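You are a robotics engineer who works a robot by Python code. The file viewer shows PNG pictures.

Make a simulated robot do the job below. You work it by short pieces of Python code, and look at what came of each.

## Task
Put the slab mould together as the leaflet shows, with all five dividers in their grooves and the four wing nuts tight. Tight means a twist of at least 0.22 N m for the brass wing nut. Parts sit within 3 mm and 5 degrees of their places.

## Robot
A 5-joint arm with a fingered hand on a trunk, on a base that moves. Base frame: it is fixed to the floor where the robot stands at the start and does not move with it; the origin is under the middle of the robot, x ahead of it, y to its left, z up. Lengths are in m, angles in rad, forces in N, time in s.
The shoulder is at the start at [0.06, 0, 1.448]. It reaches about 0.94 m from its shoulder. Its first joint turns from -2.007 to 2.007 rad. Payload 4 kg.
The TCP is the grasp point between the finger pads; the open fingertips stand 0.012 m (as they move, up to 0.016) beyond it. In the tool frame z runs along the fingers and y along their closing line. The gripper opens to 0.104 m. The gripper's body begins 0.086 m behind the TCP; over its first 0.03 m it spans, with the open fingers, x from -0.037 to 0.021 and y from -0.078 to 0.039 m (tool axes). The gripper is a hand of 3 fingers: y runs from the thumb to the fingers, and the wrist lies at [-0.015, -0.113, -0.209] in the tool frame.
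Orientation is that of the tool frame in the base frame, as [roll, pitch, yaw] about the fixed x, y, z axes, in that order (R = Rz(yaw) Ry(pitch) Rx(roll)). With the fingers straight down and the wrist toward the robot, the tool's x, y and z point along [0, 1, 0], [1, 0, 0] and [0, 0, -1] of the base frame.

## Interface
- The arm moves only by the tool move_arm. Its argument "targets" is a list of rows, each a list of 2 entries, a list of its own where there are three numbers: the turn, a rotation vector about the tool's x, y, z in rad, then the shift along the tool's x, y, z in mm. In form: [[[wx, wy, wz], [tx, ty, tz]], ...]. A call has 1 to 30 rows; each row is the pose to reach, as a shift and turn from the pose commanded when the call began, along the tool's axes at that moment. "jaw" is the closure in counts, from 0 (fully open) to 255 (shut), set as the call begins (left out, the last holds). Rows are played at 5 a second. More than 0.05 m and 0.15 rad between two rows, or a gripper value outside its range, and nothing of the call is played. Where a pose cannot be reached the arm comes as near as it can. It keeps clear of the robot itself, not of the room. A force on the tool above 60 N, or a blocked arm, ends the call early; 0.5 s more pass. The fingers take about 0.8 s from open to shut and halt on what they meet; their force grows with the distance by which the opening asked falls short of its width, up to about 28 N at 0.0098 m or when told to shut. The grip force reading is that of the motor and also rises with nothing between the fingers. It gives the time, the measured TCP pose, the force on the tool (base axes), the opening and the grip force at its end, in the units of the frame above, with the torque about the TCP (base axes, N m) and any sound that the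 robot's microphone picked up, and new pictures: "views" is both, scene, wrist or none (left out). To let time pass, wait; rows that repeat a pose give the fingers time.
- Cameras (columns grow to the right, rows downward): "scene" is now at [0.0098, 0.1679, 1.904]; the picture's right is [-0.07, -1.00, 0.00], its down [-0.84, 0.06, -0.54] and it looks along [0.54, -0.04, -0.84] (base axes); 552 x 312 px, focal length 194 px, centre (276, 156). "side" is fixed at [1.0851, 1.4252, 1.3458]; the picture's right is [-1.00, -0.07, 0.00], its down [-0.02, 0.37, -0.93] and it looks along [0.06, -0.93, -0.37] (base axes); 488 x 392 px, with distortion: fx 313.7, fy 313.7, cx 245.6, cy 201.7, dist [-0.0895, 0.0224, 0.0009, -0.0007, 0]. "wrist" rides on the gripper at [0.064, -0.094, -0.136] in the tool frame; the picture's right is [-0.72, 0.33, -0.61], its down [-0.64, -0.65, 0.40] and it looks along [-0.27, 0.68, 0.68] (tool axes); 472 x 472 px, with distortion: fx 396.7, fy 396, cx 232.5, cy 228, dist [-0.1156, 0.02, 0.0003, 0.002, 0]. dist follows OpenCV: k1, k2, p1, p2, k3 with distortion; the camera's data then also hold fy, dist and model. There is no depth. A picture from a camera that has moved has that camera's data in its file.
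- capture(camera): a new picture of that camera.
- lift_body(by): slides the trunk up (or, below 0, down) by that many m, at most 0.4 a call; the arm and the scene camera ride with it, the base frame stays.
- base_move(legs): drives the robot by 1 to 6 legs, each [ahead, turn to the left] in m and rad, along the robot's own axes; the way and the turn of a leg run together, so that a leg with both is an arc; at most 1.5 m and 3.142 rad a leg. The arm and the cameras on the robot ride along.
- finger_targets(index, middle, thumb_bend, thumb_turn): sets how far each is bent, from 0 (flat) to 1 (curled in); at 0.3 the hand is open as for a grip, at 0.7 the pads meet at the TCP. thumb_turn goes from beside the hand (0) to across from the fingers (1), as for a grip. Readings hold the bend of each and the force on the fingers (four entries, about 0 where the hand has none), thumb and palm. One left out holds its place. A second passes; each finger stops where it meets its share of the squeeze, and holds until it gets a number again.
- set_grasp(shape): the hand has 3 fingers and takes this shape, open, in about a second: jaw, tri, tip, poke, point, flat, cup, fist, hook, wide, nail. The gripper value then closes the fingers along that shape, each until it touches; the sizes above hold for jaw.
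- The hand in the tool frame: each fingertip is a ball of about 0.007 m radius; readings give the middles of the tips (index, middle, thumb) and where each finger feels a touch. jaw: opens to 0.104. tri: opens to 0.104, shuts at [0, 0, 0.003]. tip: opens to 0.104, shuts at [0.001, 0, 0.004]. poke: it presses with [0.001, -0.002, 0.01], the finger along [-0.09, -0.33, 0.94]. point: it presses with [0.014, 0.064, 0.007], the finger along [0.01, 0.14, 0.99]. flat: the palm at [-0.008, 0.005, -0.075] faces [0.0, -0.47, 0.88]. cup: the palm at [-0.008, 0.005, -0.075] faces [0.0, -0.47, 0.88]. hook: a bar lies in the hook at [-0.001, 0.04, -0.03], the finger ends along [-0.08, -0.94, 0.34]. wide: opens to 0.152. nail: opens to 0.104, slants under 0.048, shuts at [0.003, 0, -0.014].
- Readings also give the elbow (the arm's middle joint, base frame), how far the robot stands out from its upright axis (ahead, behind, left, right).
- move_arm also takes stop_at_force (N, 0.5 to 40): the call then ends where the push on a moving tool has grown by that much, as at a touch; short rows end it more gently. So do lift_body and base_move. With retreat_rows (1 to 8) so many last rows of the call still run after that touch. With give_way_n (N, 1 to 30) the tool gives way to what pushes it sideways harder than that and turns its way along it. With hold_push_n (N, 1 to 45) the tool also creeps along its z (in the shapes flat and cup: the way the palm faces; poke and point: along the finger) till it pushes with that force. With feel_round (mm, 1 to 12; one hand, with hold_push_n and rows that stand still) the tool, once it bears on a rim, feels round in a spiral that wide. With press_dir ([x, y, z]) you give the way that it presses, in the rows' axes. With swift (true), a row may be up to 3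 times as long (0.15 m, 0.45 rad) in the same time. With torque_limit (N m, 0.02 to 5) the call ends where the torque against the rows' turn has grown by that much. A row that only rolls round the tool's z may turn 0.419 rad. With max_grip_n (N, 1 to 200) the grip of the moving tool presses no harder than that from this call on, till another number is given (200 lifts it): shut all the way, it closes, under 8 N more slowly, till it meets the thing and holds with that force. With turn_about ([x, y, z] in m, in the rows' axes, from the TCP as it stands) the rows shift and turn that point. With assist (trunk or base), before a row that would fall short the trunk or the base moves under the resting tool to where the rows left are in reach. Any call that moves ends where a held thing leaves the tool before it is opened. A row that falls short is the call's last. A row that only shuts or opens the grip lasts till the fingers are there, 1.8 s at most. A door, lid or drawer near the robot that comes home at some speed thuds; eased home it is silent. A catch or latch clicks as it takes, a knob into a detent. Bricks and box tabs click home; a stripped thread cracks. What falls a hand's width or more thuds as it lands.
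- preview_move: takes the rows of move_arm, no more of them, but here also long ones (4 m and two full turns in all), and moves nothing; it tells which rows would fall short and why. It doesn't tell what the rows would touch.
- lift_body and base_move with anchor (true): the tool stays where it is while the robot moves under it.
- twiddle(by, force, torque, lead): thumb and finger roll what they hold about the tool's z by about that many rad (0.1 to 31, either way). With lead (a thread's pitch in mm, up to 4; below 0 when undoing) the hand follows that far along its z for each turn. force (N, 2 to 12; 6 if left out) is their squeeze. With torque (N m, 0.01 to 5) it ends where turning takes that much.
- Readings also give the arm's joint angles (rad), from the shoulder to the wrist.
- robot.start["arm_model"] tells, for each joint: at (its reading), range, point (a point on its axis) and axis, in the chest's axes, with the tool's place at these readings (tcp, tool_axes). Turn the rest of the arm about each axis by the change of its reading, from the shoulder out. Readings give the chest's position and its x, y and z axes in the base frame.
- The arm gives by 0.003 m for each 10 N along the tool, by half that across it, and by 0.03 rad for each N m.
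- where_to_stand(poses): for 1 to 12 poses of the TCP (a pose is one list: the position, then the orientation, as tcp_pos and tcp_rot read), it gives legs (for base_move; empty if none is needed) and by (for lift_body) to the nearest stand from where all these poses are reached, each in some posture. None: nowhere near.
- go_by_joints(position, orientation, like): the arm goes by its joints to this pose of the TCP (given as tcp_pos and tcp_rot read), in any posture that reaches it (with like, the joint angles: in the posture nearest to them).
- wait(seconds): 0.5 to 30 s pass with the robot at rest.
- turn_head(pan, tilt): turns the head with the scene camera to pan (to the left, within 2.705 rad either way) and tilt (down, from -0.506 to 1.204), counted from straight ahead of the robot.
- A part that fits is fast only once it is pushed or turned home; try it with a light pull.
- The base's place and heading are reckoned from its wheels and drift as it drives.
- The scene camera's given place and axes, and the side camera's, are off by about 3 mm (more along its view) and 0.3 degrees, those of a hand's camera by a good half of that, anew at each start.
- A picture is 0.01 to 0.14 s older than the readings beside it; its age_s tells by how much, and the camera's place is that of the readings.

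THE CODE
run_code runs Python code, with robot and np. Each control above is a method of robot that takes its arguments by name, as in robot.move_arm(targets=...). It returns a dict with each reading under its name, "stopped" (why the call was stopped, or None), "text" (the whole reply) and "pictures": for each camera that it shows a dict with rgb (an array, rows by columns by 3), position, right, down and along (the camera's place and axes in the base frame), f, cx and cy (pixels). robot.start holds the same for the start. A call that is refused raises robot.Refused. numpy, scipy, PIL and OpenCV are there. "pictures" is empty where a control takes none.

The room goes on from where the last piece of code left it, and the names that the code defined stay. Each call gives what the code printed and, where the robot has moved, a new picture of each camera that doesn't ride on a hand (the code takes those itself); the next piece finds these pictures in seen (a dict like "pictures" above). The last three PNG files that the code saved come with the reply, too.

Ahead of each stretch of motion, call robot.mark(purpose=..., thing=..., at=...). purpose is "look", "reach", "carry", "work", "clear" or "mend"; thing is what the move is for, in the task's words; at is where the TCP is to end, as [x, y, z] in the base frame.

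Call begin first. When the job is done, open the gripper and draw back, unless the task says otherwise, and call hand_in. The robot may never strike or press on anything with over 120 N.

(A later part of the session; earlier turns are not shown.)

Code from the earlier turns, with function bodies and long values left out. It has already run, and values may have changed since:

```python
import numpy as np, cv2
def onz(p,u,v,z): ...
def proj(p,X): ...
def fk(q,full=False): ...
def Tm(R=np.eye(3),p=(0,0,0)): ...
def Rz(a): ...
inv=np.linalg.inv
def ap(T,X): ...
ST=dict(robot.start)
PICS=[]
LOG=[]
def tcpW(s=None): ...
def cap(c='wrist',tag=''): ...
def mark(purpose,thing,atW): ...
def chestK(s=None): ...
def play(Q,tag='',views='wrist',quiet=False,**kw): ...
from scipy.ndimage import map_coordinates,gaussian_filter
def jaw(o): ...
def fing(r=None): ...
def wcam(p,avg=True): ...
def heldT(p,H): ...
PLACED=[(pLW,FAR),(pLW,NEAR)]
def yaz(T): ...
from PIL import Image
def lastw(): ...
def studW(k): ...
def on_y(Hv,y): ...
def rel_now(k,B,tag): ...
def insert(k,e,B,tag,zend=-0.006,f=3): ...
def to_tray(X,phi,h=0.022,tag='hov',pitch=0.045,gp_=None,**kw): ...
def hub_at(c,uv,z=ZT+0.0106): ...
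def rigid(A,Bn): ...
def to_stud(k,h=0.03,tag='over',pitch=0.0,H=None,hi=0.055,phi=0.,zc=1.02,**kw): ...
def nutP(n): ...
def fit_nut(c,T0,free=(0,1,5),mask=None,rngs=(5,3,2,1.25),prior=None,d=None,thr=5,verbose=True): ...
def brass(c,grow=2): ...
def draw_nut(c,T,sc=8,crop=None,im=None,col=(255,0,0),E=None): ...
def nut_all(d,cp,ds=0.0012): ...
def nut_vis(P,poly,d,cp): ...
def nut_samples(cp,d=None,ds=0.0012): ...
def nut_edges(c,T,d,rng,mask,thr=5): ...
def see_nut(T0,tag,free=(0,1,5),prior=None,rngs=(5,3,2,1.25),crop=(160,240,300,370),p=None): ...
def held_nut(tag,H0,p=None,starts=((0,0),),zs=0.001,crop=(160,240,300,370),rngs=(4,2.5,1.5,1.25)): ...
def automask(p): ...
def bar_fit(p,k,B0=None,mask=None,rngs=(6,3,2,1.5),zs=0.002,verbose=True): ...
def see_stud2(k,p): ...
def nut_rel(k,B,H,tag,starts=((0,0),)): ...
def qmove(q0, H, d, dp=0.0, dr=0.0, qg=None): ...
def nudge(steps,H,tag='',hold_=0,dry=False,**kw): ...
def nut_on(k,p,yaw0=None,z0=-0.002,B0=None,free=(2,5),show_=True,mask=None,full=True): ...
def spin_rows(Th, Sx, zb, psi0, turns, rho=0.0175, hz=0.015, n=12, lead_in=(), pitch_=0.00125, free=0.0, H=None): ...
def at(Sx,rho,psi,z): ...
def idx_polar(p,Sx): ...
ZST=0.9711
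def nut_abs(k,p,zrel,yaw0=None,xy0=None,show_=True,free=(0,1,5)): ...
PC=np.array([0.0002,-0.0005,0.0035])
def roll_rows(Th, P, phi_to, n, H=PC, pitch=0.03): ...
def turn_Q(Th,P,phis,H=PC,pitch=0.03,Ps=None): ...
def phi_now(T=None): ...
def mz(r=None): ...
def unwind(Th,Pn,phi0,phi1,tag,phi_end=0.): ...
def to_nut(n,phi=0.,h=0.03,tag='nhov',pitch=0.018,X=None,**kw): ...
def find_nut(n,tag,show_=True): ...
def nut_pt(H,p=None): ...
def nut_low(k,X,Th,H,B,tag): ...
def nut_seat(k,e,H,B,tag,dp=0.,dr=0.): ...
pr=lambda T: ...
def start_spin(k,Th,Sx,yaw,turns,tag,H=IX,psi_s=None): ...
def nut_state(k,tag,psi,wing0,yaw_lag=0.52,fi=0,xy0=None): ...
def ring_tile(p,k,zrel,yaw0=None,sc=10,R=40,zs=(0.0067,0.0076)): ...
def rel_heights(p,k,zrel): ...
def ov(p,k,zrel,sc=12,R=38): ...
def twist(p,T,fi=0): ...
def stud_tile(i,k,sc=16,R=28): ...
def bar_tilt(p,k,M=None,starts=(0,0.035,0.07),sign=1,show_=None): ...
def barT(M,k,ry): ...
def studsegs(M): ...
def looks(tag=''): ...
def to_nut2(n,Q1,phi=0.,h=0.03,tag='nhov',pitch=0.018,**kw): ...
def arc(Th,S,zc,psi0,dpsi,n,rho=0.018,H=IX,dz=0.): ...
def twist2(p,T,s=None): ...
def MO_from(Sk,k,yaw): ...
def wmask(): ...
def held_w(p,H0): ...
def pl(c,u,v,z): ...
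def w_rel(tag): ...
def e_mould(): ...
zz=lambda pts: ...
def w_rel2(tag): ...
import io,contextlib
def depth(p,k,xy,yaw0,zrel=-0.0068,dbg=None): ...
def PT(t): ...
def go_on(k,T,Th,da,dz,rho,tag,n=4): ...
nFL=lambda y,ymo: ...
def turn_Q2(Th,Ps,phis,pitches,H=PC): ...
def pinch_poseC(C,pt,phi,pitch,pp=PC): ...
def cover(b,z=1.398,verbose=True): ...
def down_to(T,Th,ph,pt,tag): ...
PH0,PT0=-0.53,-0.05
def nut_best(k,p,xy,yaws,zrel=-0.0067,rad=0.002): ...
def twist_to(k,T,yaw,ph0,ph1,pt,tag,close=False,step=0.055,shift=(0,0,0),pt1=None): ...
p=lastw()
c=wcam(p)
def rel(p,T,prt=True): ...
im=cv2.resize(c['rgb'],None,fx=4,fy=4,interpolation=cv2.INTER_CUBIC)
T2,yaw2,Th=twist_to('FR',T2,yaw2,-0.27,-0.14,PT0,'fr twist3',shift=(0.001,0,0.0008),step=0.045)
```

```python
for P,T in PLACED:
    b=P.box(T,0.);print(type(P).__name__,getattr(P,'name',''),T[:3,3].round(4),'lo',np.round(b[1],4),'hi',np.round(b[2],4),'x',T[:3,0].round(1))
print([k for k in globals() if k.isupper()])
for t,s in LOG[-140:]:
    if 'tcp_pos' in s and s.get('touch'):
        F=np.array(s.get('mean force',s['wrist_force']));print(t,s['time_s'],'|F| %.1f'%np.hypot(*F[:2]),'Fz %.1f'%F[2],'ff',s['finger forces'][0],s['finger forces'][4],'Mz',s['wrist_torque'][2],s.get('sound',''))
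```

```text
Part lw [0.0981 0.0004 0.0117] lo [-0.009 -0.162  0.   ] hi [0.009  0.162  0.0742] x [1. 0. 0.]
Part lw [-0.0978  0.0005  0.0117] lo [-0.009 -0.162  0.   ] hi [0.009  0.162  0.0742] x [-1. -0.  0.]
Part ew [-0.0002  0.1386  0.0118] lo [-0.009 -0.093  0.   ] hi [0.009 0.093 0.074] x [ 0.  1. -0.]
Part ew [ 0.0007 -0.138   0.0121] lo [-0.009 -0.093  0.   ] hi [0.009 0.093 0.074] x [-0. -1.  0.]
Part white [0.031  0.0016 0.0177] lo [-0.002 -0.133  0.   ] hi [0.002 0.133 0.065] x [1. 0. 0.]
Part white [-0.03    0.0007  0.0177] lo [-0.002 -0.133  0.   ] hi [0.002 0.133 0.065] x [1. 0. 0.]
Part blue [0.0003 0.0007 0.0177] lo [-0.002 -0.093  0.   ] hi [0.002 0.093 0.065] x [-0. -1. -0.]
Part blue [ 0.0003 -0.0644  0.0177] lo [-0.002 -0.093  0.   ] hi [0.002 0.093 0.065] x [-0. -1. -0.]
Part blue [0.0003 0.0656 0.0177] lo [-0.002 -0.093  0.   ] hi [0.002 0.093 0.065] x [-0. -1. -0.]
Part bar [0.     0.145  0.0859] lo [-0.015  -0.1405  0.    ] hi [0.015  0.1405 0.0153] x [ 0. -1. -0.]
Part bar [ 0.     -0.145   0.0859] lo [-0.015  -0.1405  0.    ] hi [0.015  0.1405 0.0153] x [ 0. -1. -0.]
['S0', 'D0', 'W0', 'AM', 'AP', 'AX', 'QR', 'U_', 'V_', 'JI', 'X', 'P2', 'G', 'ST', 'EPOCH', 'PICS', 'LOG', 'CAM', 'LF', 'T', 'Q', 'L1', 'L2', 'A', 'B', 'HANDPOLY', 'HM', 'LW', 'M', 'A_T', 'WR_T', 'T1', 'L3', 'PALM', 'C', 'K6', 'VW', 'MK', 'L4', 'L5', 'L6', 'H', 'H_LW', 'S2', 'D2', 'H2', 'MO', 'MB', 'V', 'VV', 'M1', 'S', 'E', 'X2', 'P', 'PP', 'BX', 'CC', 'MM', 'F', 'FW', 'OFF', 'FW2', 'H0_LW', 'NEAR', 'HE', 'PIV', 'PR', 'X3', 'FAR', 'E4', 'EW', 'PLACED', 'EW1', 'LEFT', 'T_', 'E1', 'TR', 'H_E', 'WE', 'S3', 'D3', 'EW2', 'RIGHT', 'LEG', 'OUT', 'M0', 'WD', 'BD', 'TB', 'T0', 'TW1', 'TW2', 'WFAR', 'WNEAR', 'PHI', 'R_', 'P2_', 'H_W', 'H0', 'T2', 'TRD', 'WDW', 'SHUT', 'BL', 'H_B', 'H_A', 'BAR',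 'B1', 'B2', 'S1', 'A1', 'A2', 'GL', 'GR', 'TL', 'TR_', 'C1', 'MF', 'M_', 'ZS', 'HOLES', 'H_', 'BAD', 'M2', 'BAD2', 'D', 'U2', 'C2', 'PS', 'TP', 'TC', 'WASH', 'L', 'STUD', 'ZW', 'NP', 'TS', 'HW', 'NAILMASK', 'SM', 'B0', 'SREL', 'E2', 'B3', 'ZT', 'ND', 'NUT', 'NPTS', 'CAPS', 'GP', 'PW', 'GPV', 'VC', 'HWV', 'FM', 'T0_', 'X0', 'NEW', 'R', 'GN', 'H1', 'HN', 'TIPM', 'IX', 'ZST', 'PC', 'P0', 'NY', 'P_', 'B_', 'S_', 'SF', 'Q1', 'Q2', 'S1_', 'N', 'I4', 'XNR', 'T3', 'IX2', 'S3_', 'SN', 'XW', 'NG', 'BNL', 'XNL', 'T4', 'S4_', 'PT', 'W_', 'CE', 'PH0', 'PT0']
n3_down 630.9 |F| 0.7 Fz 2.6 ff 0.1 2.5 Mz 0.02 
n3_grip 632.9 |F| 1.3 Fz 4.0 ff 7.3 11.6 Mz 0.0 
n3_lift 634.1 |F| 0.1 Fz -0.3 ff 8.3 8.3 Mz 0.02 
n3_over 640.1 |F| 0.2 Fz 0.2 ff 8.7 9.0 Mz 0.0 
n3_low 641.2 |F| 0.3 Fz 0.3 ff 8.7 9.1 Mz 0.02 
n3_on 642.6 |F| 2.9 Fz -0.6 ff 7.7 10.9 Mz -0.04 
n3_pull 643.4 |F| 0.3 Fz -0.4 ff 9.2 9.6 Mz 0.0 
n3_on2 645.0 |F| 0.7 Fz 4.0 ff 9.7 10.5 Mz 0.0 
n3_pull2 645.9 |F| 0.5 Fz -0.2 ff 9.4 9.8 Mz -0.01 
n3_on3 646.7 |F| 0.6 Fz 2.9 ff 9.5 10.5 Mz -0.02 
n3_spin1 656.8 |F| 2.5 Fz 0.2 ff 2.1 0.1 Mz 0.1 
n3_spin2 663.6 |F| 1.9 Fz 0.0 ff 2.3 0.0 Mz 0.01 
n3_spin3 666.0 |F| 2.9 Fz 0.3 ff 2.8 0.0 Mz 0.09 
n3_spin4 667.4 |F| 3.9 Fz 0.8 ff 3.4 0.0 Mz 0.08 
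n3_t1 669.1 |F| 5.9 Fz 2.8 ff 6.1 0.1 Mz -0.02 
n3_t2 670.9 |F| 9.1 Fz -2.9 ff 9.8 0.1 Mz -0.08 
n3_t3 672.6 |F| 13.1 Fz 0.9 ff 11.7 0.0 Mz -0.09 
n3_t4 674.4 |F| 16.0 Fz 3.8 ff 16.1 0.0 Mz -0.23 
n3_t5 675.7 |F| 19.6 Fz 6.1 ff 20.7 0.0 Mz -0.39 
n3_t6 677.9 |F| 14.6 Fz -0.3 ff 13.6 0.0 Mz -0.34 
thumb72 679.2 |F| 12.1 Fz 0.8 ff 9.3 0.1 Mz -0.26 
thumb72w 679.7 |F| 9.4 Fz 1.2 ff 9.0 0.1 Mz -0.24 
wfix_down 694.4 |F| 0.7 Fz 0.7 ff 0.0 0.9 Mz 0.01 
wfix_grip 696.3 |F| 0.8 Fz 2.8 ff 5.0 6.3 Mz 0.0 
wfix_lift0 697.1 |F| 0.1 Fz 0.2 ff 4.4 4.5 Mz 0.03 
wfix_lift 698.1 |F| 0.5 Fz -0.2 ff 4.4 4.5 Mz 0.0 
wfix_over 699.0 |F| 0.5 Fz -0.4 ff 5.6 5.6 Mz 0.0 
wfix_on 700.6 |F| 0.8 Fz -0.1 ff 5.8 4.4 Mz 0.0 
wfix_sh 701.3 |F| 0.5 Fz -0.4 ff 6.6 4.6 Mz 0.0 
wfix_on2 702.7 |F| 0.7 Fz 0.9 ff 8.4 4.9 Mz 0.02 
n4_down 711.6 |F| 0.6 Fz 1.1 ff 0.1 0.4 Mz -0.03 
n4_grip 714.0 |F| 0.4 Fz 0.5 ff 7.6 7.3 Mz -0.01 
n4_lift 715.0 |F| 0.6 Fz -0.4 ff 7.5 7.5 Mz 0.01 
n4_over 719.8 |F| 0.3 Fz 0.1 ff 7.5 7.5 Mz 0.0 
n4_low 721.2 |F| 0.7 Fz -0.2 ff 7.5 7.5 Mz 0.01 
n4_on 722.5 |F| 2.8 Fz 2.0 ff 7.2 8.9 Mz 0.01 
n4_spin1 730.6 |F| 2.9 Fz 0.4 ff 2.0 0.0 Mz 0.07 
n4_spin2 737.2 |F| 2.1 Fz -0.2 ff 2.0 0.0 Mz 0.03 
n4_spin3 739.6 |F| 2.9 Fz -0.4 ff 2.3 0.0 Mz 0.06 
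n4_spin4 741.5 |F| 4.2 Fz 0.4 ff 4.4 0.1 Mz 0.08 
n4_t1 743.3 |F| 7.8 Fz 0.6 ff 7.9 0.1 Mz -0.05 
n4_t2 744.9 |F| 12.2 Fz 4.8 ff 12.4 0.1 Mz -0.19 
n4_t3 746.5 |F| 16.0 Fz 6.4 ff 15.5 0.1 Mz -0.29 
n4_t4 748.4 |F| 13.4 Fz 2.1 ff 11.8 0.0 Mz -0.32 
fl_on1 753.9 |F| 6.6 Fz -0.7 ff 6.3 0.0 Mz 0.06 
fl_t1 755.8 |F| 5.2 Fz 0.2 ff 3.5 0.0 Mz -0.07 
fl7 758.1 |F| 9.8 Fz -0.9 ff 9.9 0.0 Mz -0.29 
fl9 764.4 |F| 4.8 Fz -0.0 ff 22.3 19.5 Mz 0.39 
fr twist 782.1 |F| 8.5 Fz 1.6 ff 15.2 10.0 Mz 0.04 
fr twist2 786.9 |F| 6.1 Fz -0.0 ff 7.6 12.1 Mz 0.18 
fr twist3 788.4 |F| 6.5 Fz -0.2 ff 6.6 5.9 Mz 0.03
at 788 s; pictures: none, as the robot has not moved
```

```python
for t,s in LOG:
    if 'tcp_pos' in s and 470<s['time_s']<630 and (s.get('touch') or s.get('stopped')):
        F=np.array(s.get('mean force',s['wrist_force']));print(t,s['time_s'],'|F| %.1f'%np.hypot(*F[:2]),'Fz %.1f'%F[2],'ff',s['finger forces'][0],s['finger forces'][4],'Mz',s['wrist_torque'][2],s.get('sound',''),(s.get('stopped') or '')[:50])
print(set(k for t,s in LOG for k in s))
print([(t,s['time_s'],[l for l in s['text'].split('\n') if 'sound' in l or 'click' in l or 'hear' in l]) for t,s in LOG if 'text' in s and any(w in s['text'] for w in('sound','click','hear'))])
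```

```text
w0_on 471.2 |F| 0.5 Fz 0.1 ff 3.7 3.5 Mz 0.0  
w3_grip 483.5 |F| 0.3 Fz 1.3 ff 5.9 6.1 Mz 0.01  
w3_lift 484.7 |F| 0.7 Fz -0.6 ff 0.0 0.1 Mz -0.01  stopped in row 4: the held thing left the tool; th
w3_down2 486.8 |F| 0.3 Fz 0.4 ff 0.0 0.4 Mz 0.01  
w3_grip2 488.4 |F| 0.5 Fz 1.6 ff 6.1 6.7 Mz -0.02  
w3_lift2 490.2 |F| 0.8 Fz 0.1 ff 0.0 0.1 Mz 0.0  stopped in row 5: the held thing left the tool; th
w3_grip3 494.9 |F| 0.6 Fz 1.0 ff 3.0 2.1 Mz -0.01  
w3_lift3 496.1 |F| 0.6 Fz 0.2 ff 2.9 4.2 Mz -0.05  
w3_over 502.2 |F| 0.8 Fz -0.3 ff 9.0 3.6 Mz 0.02  
w3_low 503.2 |F| 1.1 Fz -0.2 ff 9.0 3.7 Mz 0.03  
w3_on 504.6 |F| 0.4 Fz 2.1 ff 13.0 4.6 Mz -0.01  
n1_down 516.8 |F| 1.9 Fz 2.1 ff 0.0 1.9 Mz 0.02  
n1_grip 518.9 |F| 0.8 Fz 2.9 ff 7.9 10.7 Mz 0.0  
n1_lift 519.9 |F| 0.7 Fz 0.1 ff 8.0 8.0 Mz -0.03  
n1_over 525.2 |F| 0.7 Fz 0.8 ff 7.0 7.0 Mz 0.03  
n1_low 526.3 |F| 0.8 Fz 0.9 ff 7.0 7.0 Mz -0.01  
n1_on 527.9 |F| 1.0 Fz 0.9 ff 8.2 8.4 Mz 0.0  stopped in row 6: the force on the tool changed by
n1_tw 532.9 |F| 0.6 Fz 0.4 ff 0.0 0.0 Mz -0.02  it turns too hard, or the strokes slip, at about 0
n1_spin1 539.5 |F| 2.9 Fz 0.3 ff 2.0 0.0 Mz -0.03  
n1_spin2 546.2 |F| 3.1 Fz 0.9 ff 3.2 0.1 Mz -0.04  
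n1_spin3 548.6 |F| 0.2 Fz 0.2 ff 0.0 0.0 Mz 0.02  stopped in row 3: the force on the tool changed by
n1_spin4 551.8 |F| 1.8 Fz -0.1 ff 2.2 0.0 Mz 0.07  stopped in row 8: the force on the tool changed by
n1_close 555.1 |F| 1.5 Fz 0.0 ff 8.9 7.5 Mz 0.09  
n1_t1 557.9 |F| 4.4 Fz -0.2 ff 10.8 6.4 Mz 0.24  
n1_t2 559.3 |F| 2.4 Fz -0.2 ff 13.2 10.6 Mz 0.42  
n2_grip 571.1 |F| 0.2 Fz 0.6 ff 4.9 5.1 Mz 0.03  
n2_lift 572.2 |F| 0.4 Fz -0.2 ff 6.6 6.6 Mz -0.01  
n2_over 578.7 |F| 0.9 Fz -0.4 ff 6.7 6.7 Mz 0.01  
n2_low 579.9 |F| 0.8 Fz -0.1 ff 6.6 6.6 Mz 0.01  
n2_on 581.5 |F| 0.8 Fz 1.5 ff 6.6 6.9 Mz -0.01  stopped in row 6: the force on the tool changed by
n2_pull 582.4 |F| 2.2 Fz -1.4 ff 5.7 7.9 Mz -0.04  
n2_spin1 585.9 |F| 2.8 Fz 1.0 ff 2.2 0.0 Mz 0.01  
fr_spin2 593.0 |F| 4.5 Fz -1.0 ff 3.9 0.1 Mz 0.04  
fr_spin3 594.7 |F| 10.1 Fz 0.0 ff 9.9 0.0 Mz -0.07  
fr_push1 596.2 |F| 12.3 Fz -0.2 ff 12.2 0.0 Mz -0.11  
fr_push2 597.6 |F| 15.9 Fz -0.5 ff 15.6 0.0 Mz -0.18  
fr_push3 599.1 |F| 16.2 Fz -0.1 ff 14.1 0.1 Mz -0.14  
fr_push4 604.8 |F| 14.7 Fz 3.8 ff 14.7 0.1 Mz -0.22  
fr_push5 610.1 |F| 17.5 Fz 6.5 ff 17.4 0.1 Mz -0.27  
fl_back1 620.3 |F| 2.8 Fz 0.6 ff 3.1 0.0 Mz -0.11  
fl_back2 625.3 |F| 12.3 Fz 5.3 ff 13.2 0.0 Mz 0.09  
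{'tcp_pos', 'strokes', 'touch', 'tcp_rot', 'opening', 'joint angles', 'bend', 'stopped in row 8', 'chest axes', 'out of reach, approached as far as the arm can', 'elbow', 'stopped in row 18', 'arm_model', 'stopped in row 4', 'stopped in row 17', 'stopped in row 19', 'chest position', 'stopped', 'shape', 'robot x, y, heading', "joints allow a turn about the tool's z of", 'grip_force', 'head pan, tilt', 'taken', 'stopped in row 6', 'wrist_torque', 'stopped in row 3', 'stopped in row 12', 'fingertips', 'time_s', 'mean force', 'wrist_force', 'stopped in row 7', 'stopped in row 5', 'finger forces', 'text', 'fingers rolled', 'trunk travel left (down, up)', 'stands out', 'cut short'}
[]
at 788 s; pictures: none, as the robot has not moved
```

```python
L_=[(x['id'],x['tag'],x['st']['time_s']) for x in PICS if x['cam']=='wrist' and 530<x['st']['time_s']<760]
print(L_)
print([(t,s['time_s'],s.get('stopped')) for t,s in LOG if 'tcp_pos' in s and 548<s['time_s']<566 or 'tcp_pos' in s and 612<s['time_s']<630])
```

```text
[(275, 'n1_tw', 532.9), (276, 'n1_spin1', 539.5), (277, 'n1_spin2', 546.2), (278, 'n1_spin3', 548.6), (279, 'n1_spin4', 551.8), (280, 'n1_fork', 553.1), (281, 'n1_close', 555.1), (282, 'n1_t1', 557.9), (283, 'n1_t2', 559.3), (284, 'n1_off', 562.0), (285, 'n2_hov', 567.5), (286, 'n2_down', 568.6), (287, 'n2_grip', 571.1), (288, 'n2_lift', 572.2), (289, 'n2_over', 578.7), (290, 'n2_low', 579.9), (291, 'n2_on', 581.5), (292, 'n2_pull', 582.4), (293, 'n2_spin1', 585.9), (294, 'fr_s2', 593.0), (295, 'fr_s3', 594.7), (296, 'fr_p1', 596.2), (297, 'fr_p2', 597.6), (298, 'fr_p3', 599.1), (299, 'fr_p4', 604.8), (300, 'fr_p5', 610.1), (303, 'fl_hov', 618.2), (304, 'fl_b1', 620.3), (305, 'fl_b2', 625.3), (308, 'n3_hov', 629.8), (311, 'n3_down', 630.9), (312, 'n3_grip', 632.9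), (313, 'n3_lift', 634.1), (314, 'n3_over', 640.1), (315, 'n3_low', 641.2), (316, 'n3_on', 642.6), (317, 'n3_pull', 643.4), (318, 'n3_on2', 645.0), (319, 'n3_pull2', 645.9), (320, 'n3_on3', 646.7), (321, 'n3_tw', 653.6), (322, 'n3_s1', 656.8), (323, 'n3_s2', 663.6), (324, 'n3_s3', 666.0), (325, 'n3_s4', 667.4), (326, 'n3_t1', 669.1), (327, 'n3_t2', 670.9), (328, 'n3_t3', 672.6), (329, 'n3_t4', 674.4), (330, 'n3_t5', 675.7), (331, 'n3_t6', 677.9), (334, 'thumb72', 679.2), (335, 'x', 679.7), (336, 'nr_hov', 681.2), (337, 'xfork', 682.5), (338, 'xfork2', 683.8), (339, 'xfork3', 686.0), (340, 'wfix_hov', 691.9), (341, 'wfix_low', 693.0), (342, 'wfix_down', 694.4), (343, 'wfix_grip', 696.3), (344, 'wfix_lift', 698.1), (345, 'wfix_over', 699.0), (346, 'wfix_on', 700.6), (347, 'wfix_sh', 701.3), (348, 'wfix_on2', 702.7), (349, 'wfix_off', 705.3), (350, 'n4_hov', 710.6), (351, 'n4_down', 711.6), (352, 'n4_grip', 714.0), (353, 'n4_over', 719.8), (354, 'n4_low', 721.2), (355, 'n4_on', 722.5), (356, 'n4_tw', 727.5), (357, 'n4_s1', 730.6), (358, 'n4_s2', 737.2), (359, 'n4_s3', 739.6), (360, 'n4_s4', 741.5), (361, 'n4_t1', 743.3), (362, 'n4_t2', 744.9), (363, 'n4_t3', 746.5), (364, 'n4_t4', 748.4), (365, 'fl_hov2', 751.4), (366, 'fl_on1', 753.9), (367, 'fl_t1', 755.8), (368, 'fl7', 758.1)]
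[('n1_spin3', 548.6, "stopped in row 3: the force on the tool changed by as much as was asked; the commanded pose now lies on the row's line, as far along as the tool got"), ('n1_spin4', 551.8, "stopped in row 8: the force on the tool changed by as much as was asked; the commanded pose now lies on the row's line, as far along as the tool got"), ('n1_fork', 553.1, None), ('n1_close', 555.1, None), ('n1_t1', 557.9, None), ('n1_t2', 559.3, None), ('n1_off', 562.0, None), ('fl_hov', 618.2, None), ('fl_back1', 620.3, None), ('fl_back2', 625.3, None), ('n3_hov', 629.8, None)]
at 788 s; pictures: none, as the robot has not moved
```

```python
def refit(p,k,zrel=-0.0067):
    c=wcam(p);br=brass(c,0);mk=~brass(c,1);u0=proj(c,np.r_[studW(k)[:2],0.975])[0]
    n,lab,stt,cen=cv2.connectedComponentsWithStats(cv2.dilate(br.astype(np.uint8),np.ones((5,5),np.uint8)))
    cand=[i for i in range(1,n) if stt[i,4]>300];i=min(cand,key=lambda i:np.linalg.norm(cen[i]-u0));X=onz(c,cen[i][0],cen[i][1],0.974);best=None
    for dx,dy in((0,0),(.003,0),(-.003,0),(0,.003),(0,-.003)):
        for y in np.arange(12)*np.pi/12:
            o=fit_nut(c,Tm(Rz(y),np.r_[X[0]+dx,X[1]+dy,ZST+zrel]),mask=mk,rngs=(6,3,2,1.25),verbose=False)
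            if best is None or o[1]>best[1]: best=o
    T=best[0];yaw=(np.arctan2(T[1,0],T[0,0])+np.pi/2)%np.pi-np.pi/2
    with contextlib.redirect_stdout(io.StringIO()):
        m2=twist2(p,T);m1=twist(p,T) if p['st'].get('touch') and p['st']['touch'][0] is not None else 0
    print(p['tag'],'xy',T[:2,3].round(4),'yaw %.3f'%yaw,'score',best[1],'twist %.3f %.3f'%(m1,m2));return T
import time;t0=time.time()
for i in (278,279,280,281,282,283,284,303,304,305): 
    try: refit(PICS[i],'FL')
    except Exception as e: print(i,e)
print(time.time()-t0)
```

```text
n1_spin3 xy [1.1725 0.241 ] yaw -0.991 score 23 twist 0.000 0.026
n1_spin4 xy [1.1339 0.3022] yaw -1.222 score 30 twist 0.113 0.131
n1_fork xy [1.1299 0.312 ] yaw 1.293 score 26 twist 0.000 -0.014
n1_close xy [1.1341 0.2977] yaw -1.033 score 22 twist -0.120 0.053
n1_t1 xy [1.1399 0.2986] yaw -1.336 score 29 twist 0.252 0.429
n1_t2 xy [1.1519 0.2958] yaw -0.765 score 23 twist 0.125 0.492
n1_off xy [1.1464 0.2943] yaw -0.329 score 23 twist 0.000 0.056
fl_hov xy [1.1862 0.2216] yaw -1.087 score 29 twist 0.000 0.002
fl_b1 xy [1.1896 0.2421] yaw -1.032 score 28 twist 0.051 0.014
fl_b2 xy [1.1869 0.2411] yaw -1.141 score 23 twist 0.155 0.194
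29.109315872192383
at 788 s; pictures: none, as the robot has not moved
```

```python
for k,ids in(('FR',range(294,301)),('NR',range(324,332))):
    for i in ids: 
        try: refit(PICS[i],k)
        except Exception as e: print(i,e)
```

```text
fr_s2 xy [1.1486 0.0172] yaw -0.126 score 22 twist 0.185 0.164
fr_s3 xy [1.1478 0.0138] yaw -1.297 score 25 twist 0.125 0.142
fr_p1 xy [1.1515 0.0137] yaw -1.124 score 23 twist 0.233 0.199
fr_p2 xy [1.1487 0.0118] yaw -0.455 score 25 twist 0.175 0.128
fr_p3 xy [1.1509 0.0172] yaw -0.302 score 24 twist 0.193 0.216
fr_p4 xy [1.1486 0.0175] yaw -1.251 score 25 twist 0.078 0.059
fr_p5 xy [1.1509 0.0184] yaw -1.117 score 21 twist 0.103 0.108
n3_s3 xy [ 0.8505 -0.0019] yaw 0.565 score 23 twist 0.160 0.154
n3_s4 xy [ 0.8919 -0.0054] yaw -1.471 score 23 twist 0.040 0.046
n3_t1 xy [0.8897 0.0043] yaw -1.306 score 31 twist -0.044 -0.072
n3_t2 xy [0.9604 0.0268] yaw 0.996 score 16 twist 0.532 0.528
n3_t3 xy [0.9558 0.0359] yaw 0.192 score 15 twist 0.786 0.758
n3_t4 xy [0.9524 0.0417] yaw -0.028 score 17 twist 0.687 0.662
n3_t5 xy [0.9502 0.0432] yaw 0.152 score 22 twist 0.551 0.509
n3_t6 xy [0.9487 0.0489] yaw -0.057 score 20 twist 0.119 0.141
at 788 s; pictures: none, as the robot has not moved
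```

```python
tiles=[]
for i in (278,279,280,281,282,283,284,303,304,305):
    q_=PICS[i];im=q_['rgb'][240:420,130:310].copy();im=cv2.resize(im,None,fx=2,fy=2,interpolation=cv2.INTER_CUBIC);cv2.putText(im,q_['tag'],(5,20),0,0.7,(255,255,255),2);tiles.append(im)
Image.fromarray(np.vstack([np.hstack(tiles[:5]),np.hstack(tiles[5:])])).save('a.png')
```

```text
at 788 s; pictures: a.png
```

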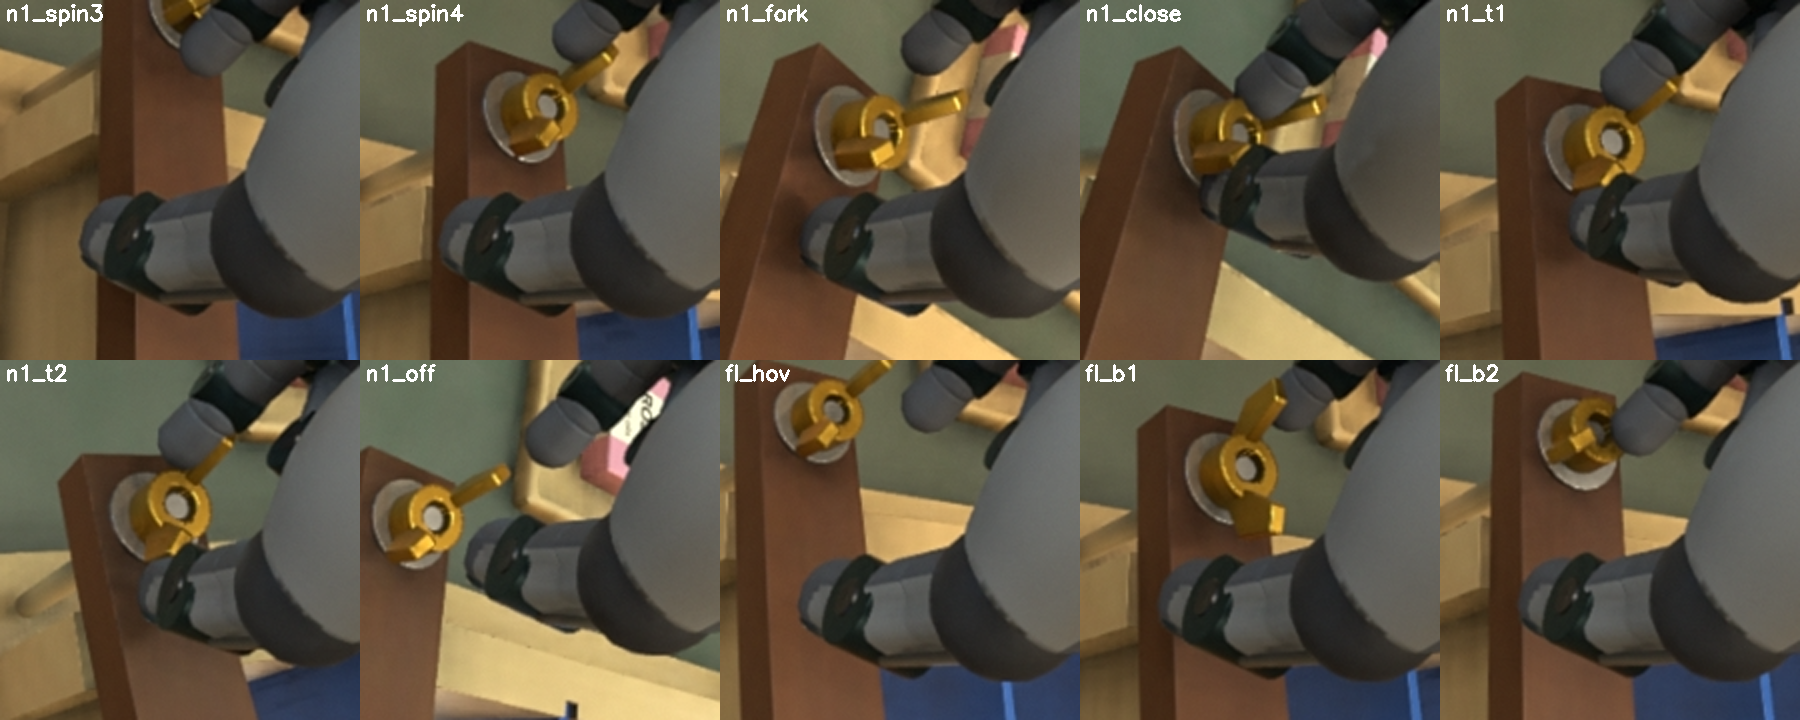

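```python
def refit(p,k,zrel=-0.0067):
    c=wcam(p);a=gaussian_filter(c['rgb'].astype(np.float32),(0.6,0.6,0));br=(a[...,2]<0.25*a[...,0])&(a[...,1]>0.58*a[...,0])&(a[...,0]>60);mk=~brass(c,1);u0=proj(c,np.r_[studW(k)[:2],0.975])[0]
    n,lab,stt,cen=cv2.connectedComponentsWithStats(cv2.dilate(br.astype(np.uint8),np.ones((5,5),np.uint8)))
    cand=[i for i in range(1,n) if stt[i,4]>300];i=min(cand,key=lambda i:np.linalg.norm(cen[i]-u0));X=onz(c,cen[i][0],cen[i][1],0.974);best=None
    for dx,dy in((0,0),(.003,0),(-.003,0),(0,.003),(0,-.003)):
        for y in np.arange(12)*np.pi/12:
            o=fit_nut(c,Tm(Rz(y),np.r_[X[0]+dx,X[1]+dy,ZST+zrel]),mask=mk,rngs=(6,3,2,1.25),verbose=False)
            if best is None or o[1]>best[1]: best=o
    T=best[0];yaw=(np.arctan2(T[1,0],T[0,0])+np.pi/2)%np.pi-np.pi/2
    with contextlib.redirect_stdout(io.StringIO()):
        m2=twist2(p,T);m1=twist(p,T) if p['st'].get('touch') and p['st']['touch'][0] is not None else 0
    print(p['tag'],'xy',T[:2,3].round(4),'yaw %.3f'%yaw,'score',best[1],'twist %.3f %.3f'%(m1,m2));return T
for k,ids in(('FL',(279,280,281,282,283,284,303,304,305)),('FR',range(294,301))):
    for i in ids: 
        try: refit(PICS[i],k)
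        except Exception as e: print(i,e)
```

```text
n1_spin4 xy [1.1737 0.2726] yaw -0.694 score 123 twist 0.032 0.050
n1_fork xy [1.1742 0.2724] yaw -0.679 score 124 twist 0.000 -0.020
n1_close xy [1.1718 0.2726] yaw -0.687 score 82 twist -0.030 0.088
n1_t1 xy [1.1736 0.2726] yaw -0.687 score 96 twist 0.065 0.242
n1_t2 xy [1.1741 0.2717] yaw -0.689 score 93 twist 0.045 0.424
n1_off xy [1.1733 0.2738] yaw -0.683 score 120 twist 0.000 0.041
fl_hov xy [1.1711 0.2807] yaw -0.668 score 132 twist 0.000 0.035
fl_b1 xy [1.17  0.281] yaw -0.107 score 118 twist -0.051 -0.088
fl_b2 xy [1.169  0.2833] yaw -0.516 score 42 twist -0.089 -0.050
fr_s2 xy [ 1.1669 -0.015 ] yaw 0.542 score 116 twist 0.077 0.056
fr_s3 xy [ 1.167  -0.0163] yaw 0.254 score 115 twist 0.166 0.183
fr_p1 xy [ 1.167  -0.0163] yaw 0.149 score 124 twist 0.220 0.199
fr_p2 xy [ 1.1668 -0.0153] yaw 0.066 score 129 twist 0.284 0.273
fr_p3 xy [ 1.1671 -0.0091] yaw 0.037 score 124 twist 0.263 0.308
fr_p4 xy [ 1.1672 -0.0092] yaw 0.018 score 120 twist 0.267 0.230
fr_p5 xy [ 1.1679 -0.0098] yaw -0.026 score 127 twist 0.296 0.275
at 788 s; pictures: none, as the robot has not moved
```

```python
for k,ids in(('NR',range(324,332)),('NL',range(359,365)),('FL',(365,366,367,368))):
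    for i in ids: 
        try: refit(PICS[i],k)
        except Exception as e: print(i,e)
```

```text
n3_s3 xy [ 0.9243 -0.0067] yaw 1.531 score 118 twist 0.042 0.061
n3_s4 xy [ 0.9237 -0.0068] yaw 0.891 score 127 twist 0.059 0.069
n3_t1 xy [ 0.9237 -0.0047] yaw 0.415 score 115 twist 0.121 0.059
n3_t2 xy [ 0.9226 -0.0053] yaw 0.076 score 132 twist 0.140 0.119
n3_t3 xy [ 0.9209 -0.0026] yaw -0.121 score 137 twist 0.210 0.220
n3_t4 xy [ 0.9217 -0.0008] yaw -0.273 score 124 twist 0.247 0.239
n3_t5 xy [ 0.9203 -0.0006] yaw -0.421 score 128 twist 0.272 0.257
n3_t6 xy [0.9181 0.0078] yaw -0.443 score 125 twist 0.156 0.160
n4_s3 xy [0.9307 0.2948] yaw -1.403 score 103 twist 0.055 0.034
n4_s4 xy [0.9313 0.295 ] yaw 0.886 score 118 twist 0.069 0.103
n4_t1 xy [0.9315 0.2944] yaw 0.387 score 124 twist 0.151 0.102
n4_t2 xy [0.9314 0.2955] yaw 0.123 score 120 twist 0.211 0.188
n4_t3 xy [0.9326 0.2952] yaw -0.110 score 111 twist 0.265 0.271
n4_t4 xy [0.9347 0.3015] yaw -0.221 score 125 twist 0.192 0.277
fl_hov2 xy [1.1792 0.2824] yaw -0.950 score 128 twist 0.000 -0.013
fl_on1 xy [1.1792 0.2825] yaw 1.092 score 131 twist 0.098 0.070
fl_t1 xy [1.1778 0.2828] yaw 0.465 score 142 twist 0.072 0.054
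fl7 xy [1.1774 0.2827] yaw -0.222 score 131 twist 0.159 0.120
at 788 s; pictures: none, as the robot has not moved
```

```python
mark('mend','wing nut',T2[:3,3]+[0,0,0.014])
q0=np.array(ST['joint angles']);Tq=chestK()@fk(q0);Pq=ap(Tq,PC)
Ps=[Pq]+[Pq+d for d in([0,0.003,0.005],[0,0.003,0.016],[0,0.002,0.025],[0,0.002,0.028],[0,0.002,0.028],[0,0.002,0.028],[0,0.002,0.028],[0,0.002,0.027])]
PH0,PT0=-0.58,-0.08
Q=turn_Q2(Tq,Ps,[-0.14,-0.16,-0.22,-0.29,-0.37,-0.45,-0.52,-0.57,PH0],[-0.05]*4+[-0.06,-0.07,-0.08,-0.08,-0.08])[1:]
r=play(Q+[Q[-1]],'fr again2',views=None,jaw=jaw(0.04));fing(r)
p=cap('wrist','fr again2');Th=heldT(p,np.eye(4));T2,yaw2=nut_best('FR',p,[1.159,-0.006],(-0.1,-0.2,-0.3));print('centre off',ap(Th,PC)-T2[:3,3],'alpha',yaz(Th)-yaw2);Tb=rel(p,T2)
```

```text
t 790.5 stop None | tcpW [ 1.1606 -0.0038  1.0039] y [ 0.9333  0.3497 -0.0817] z [ 0.1277 -0.5358 -0.8347] | F [-0.9694  0.3467  0.3   ] M [-0.0197 -0.0033  0.04  ] open 0.0404 grip 0.1 | q [-1.127  1.166  1.518 -0.316 -0.897] base [ 0.5369  0.2801 -1.4454] chest z 1.399
   >> ["joints allow a turn about the tool's z of: [0.0, 0.0]"]
bend [0.54, 0.93, 0.54, 1.0] ff [0.0, 0.0, 0.1, 0.1, 0.0, 0.0] tips [[0.0001, 0.0261, 0.0045], [-0.0094, -0.0036, -0.0479], [-0.0002, -0.0288, 0.0026]] touch None
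nut [ 1.1578 -0.0072  0.9644] yaw -0.133 score 123 158
centre off [0.0033 0.0021 0.0363] alpha 0.49080468148412604
[(np.int64(91), np.float64(-0.004)), (np.int64(108), np.float64(-0.003)), (np.int64(122), np.float64(-0.002)), (np.int64(126), np.float64(-0.001)), (np.int64(122), np.float64(0.0)), (np.int64(119), np.float64(0.001)), (np.int64(107), np.float64(0.002)), (np.int64(96), np.float64(0.003)), (np.int64(92), np.float64(0.004))]
given z [array([0.0266, 0.0144, 0.0333]), array([-0.0219, -0.0106,  0.0395])] touch [None, None]
best z [array([0.0255, 0.015 , 0.0343]), array([-0.0231, -0.0099,  0.0405])] touch [None, None]
at 791 s; pictures: scene, side, a.png
```

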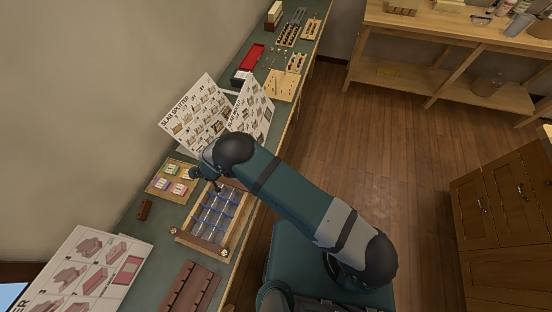

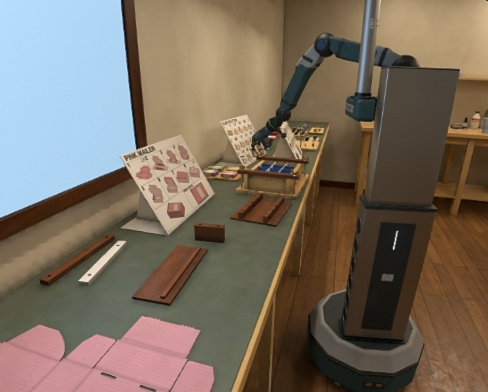

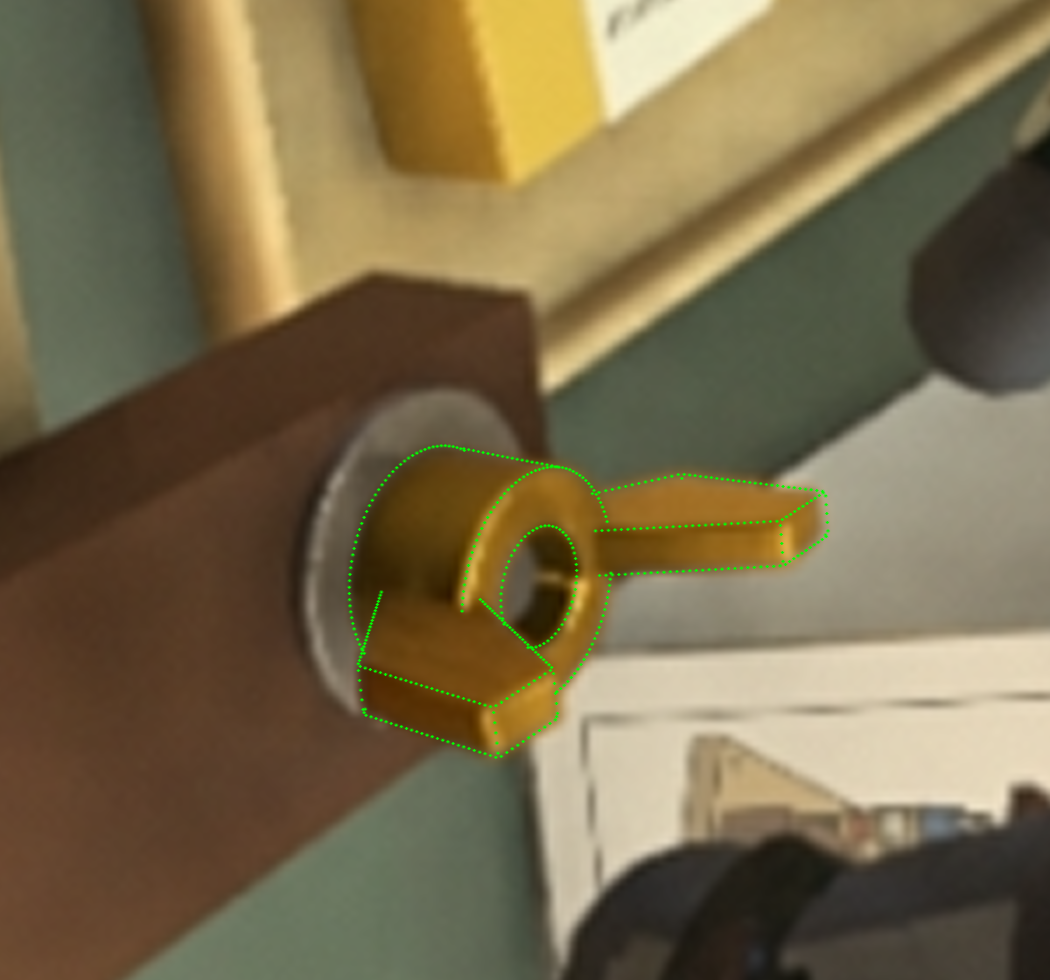

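```python
def down_to(T,Th,ph,pt,tag,off=(0.0003,-0.0015,0.0102)):
    Pn=T[:3,3]+off;Pc=ap(Th,PC);d=Pn-Pc
    Ps=[Pc+d*[0.6,0.6,0.2],Pc+d*[1,1,0.55],Pc+d*[1,1,0.85],Pn]
    Q=turn_Q2(Th,Ps,[ph]*4,[pt]*4);r=play(Q+[Q[-1]],tag,views=None,quiet=True);Th=tcpW(r)
    print('centre off',(ap(Th,PC)-T[:3,3]).round(4),'touch',r.get('touch'),r['finger forces'],r['stopped']);return r
T2[:3,3]=(T2[:3,3]+Tb[:3,3])/2
r=down_to(T2,Th,PH0,PT0,'fr again2')
p=cap('wrist','fr again2');Th=heldT(p,np.eye(4));T2,yaw2=nut_best('FR',p,T2[:2,3],(yaw2,));print('centre off',ap(Th,PC)-T2[:3,3],'alpha',yaz(Th)-yaw2);Tb=rel(p,T2)
```

```text
>> ["joints allow a turn about the tool's z of: [0.0, 0.0]"]
centre off [-0.0014 -0.0013  0.0107] touch None [0.0, 0.0, 0.0, 0.1, 0.0, 0.0] None
nut [ 1.1577 -0.0076  0.9644] yaw -0.130 score 102 150
centre off [ 0.0003 -0.0004  0.0101] alpha 0.4772837886486054
[(np.int64(72), np.float64(-0.004)), (np.int64(74), np.float64(-0.003)), (np.int64(77), np.float64(-0.002)), (np.int64(91), np.float64(-0.001)), (np.int64(102), np.float64(0.0)), (np.int64(103), np.float64(0.001)), (np.int64(97), np.float64(0.002)), (np.int64(91), np.float64(0.003)), (np.int64(69), np.float64(0.004))]
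given z [array([0.0241, 0.0113, 0.0074]), array([-0.0247, -0.0131,  0.0132])] touch [None, None]
best z [array([0.0256, 0.0106, 0.0064]), array([-0.0232, -0.014 ,  0.0122])] touch [None, None]
at 792 s; pictures: scene, side, a.png
```

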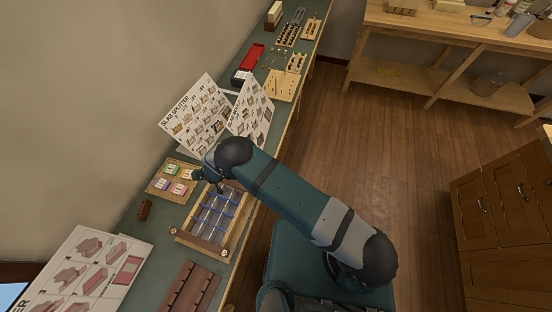

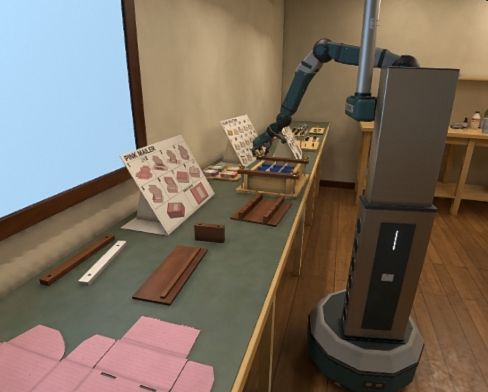

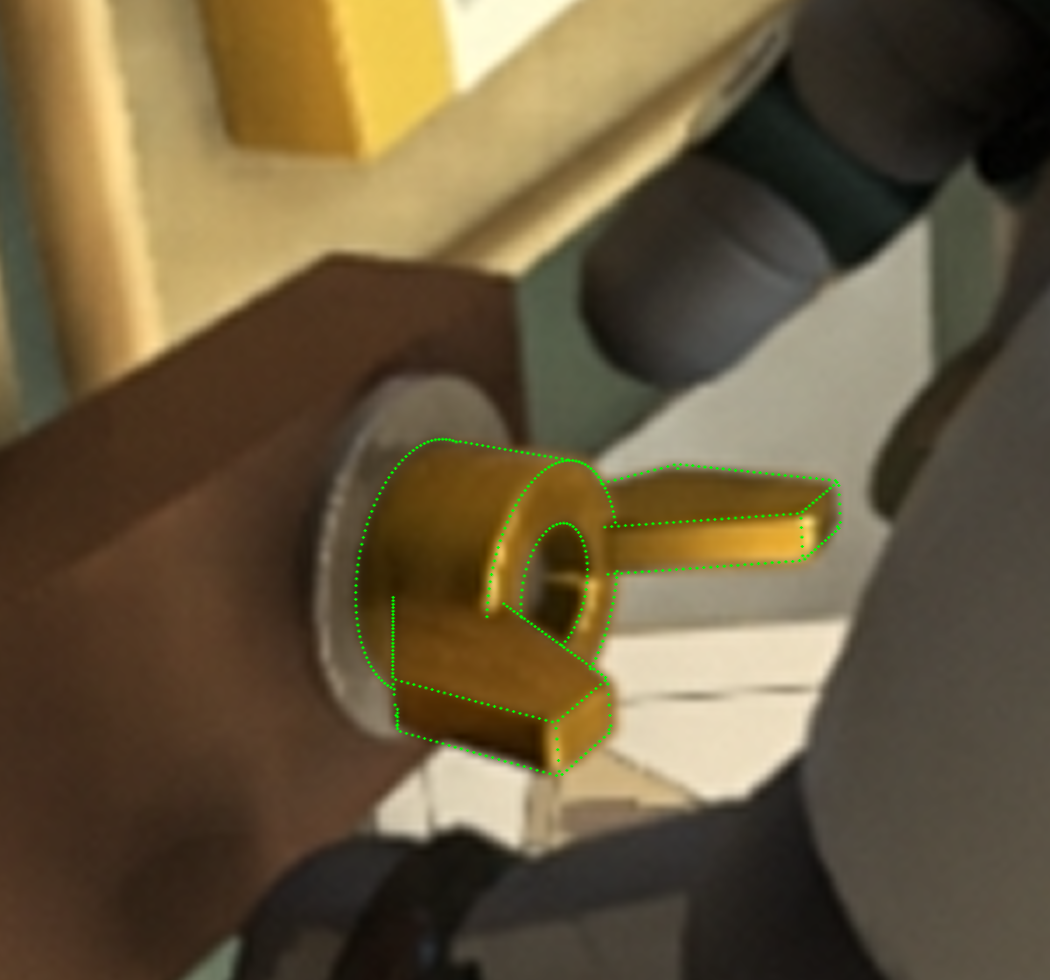

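```python
def twist_to(k,T,yaw,ph0,ph1,pt,tag,close=0,step=0.055,shift=(0,0,0),pt1=None,o=0.018):
    q0=np.array(ST['joint angles']);Tq=chestK()@fk(q0);Pq=ap(Tq,PC);n=max(1,int(np.ceil(abs(ph1-ph0)/step)));sh=np.array(shift,float)
    phis=[ph0]*(1+close)+list(np.linspace(ph0,ph1,n+1)[1:]);pts=[pt]*(1+close)+list(np.linspace(pt,pt if pt1 is None else pt1,n+1)[1:])
    Q=turn_Q2(Tq,[Pq]*(1+close)+[Pq+sh*(i+1)/n for i in range(n)],phis,pts)[1:]
    mark('work','wing nut',Pq+sh)
    r=play(Q+[Q[-1]]*2,tag,views=None,**(dict(jaw=jaw(o)) if close else {}));fing(r)
    p=cap('wrist',tag);Th=heldT(p,np.eye(4))
    Tn,yn=nut_best(k,p,T[:2,3],np.arange(yaw+0.03,min(yaw-0.02,yaz(Th)-0.35),-0.13))
    print('turned %.3f'%(yaw-yn),'alpha %.3f'%(yaz(Th)-yn),'centre off',(ap(Th,PC)-Tn[:3,3]).round(4));twist2(p,Tn,r);rel(p,Tn);return Tn,yn,Th
T2,yaw2,Th=twist_to('FR',T2,yaw2,PH0,-0.44,PT0,'fr twist4',close=2,pt1=-0.03,step=0.05,shift=(0,0,-0.0005))
```

```text
t 794.2 stop None | tcpW [ 1.1583 -0.0058  0.9775] y [ 0.9805  0.1939 -0.0313] z [ 0.0543 -0.4209 -0.9055] | F [ 0.1546 -6.4611  1.1   ] M [0.0559 0.0295 0.12  ] open 0.0178 grip 0.8 | q [-1.112  1.232  1.442 -0.269 -0.682] base [ 0.5369  0.2801 -1.4454] chest z 1.3981
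   >> ['mean force: [-1.13, -6.33, 0.69]', 'touch: [[-0.0023, 0.0103, 0.0047], -, [-0.0008, -0.0194, -0.0093]]', "joints allow a turn about the tool's z of: [0.0, 0.0]"]
bend [0.67, 0.96, 0.62, 1.0] ff [0.9, 0.1, 0.0, 0.1, 6.2, 0.0] tips [[0.0015, 0.012, 0.0033], [-0.0083, -0.0028, -0.0525], [-0.0068, -0.0166, 0.0023]] touch [[-0.0023, 0.0103, 0.0047], None, [-0.0008, -0.0194, -0.0093]]
nut [ 1.1566 -0.0074  0.9644] yaw -0.174 score 94 135
turned 0.044 alpha 0.368 centre off [ 0.002  -0.      0.0097]
twist by wrist torque 0.105
[(np.int64(61), np.float64(-0.004)), (np.int64(67), np.float64(-0.003)), (np.int64(74), np.float64(-0.002)), (np.int64(84), np.float64(-0.001)), (np.int64(93), np.float64(0.0)), (np.int64(95), np.float64(0.001)), (np.int64(90), np.float64(0.002)), (np.int64(76), np.float64(0.003)), (np.int64(67), np.float64(0.004))]
given z [array([0.0131, 0.006 , 0.009 ]), array([-0.0109, -0.0109,  0.0142])] touch [array([0.013 , 0.0016, 0.0094]), array([-0.017 , -0.0022,  0.0223])]
best z [array([0.0143, 0.0053, 0.008 ]), array([-0.0097, -0.0116,  0.0132])] touch [array([0.0142, 0.0009, 0.0084]), array([-0.0158, -0.0029,  0.0213])]
at 794 s; pictures: scene, side, a.png
```

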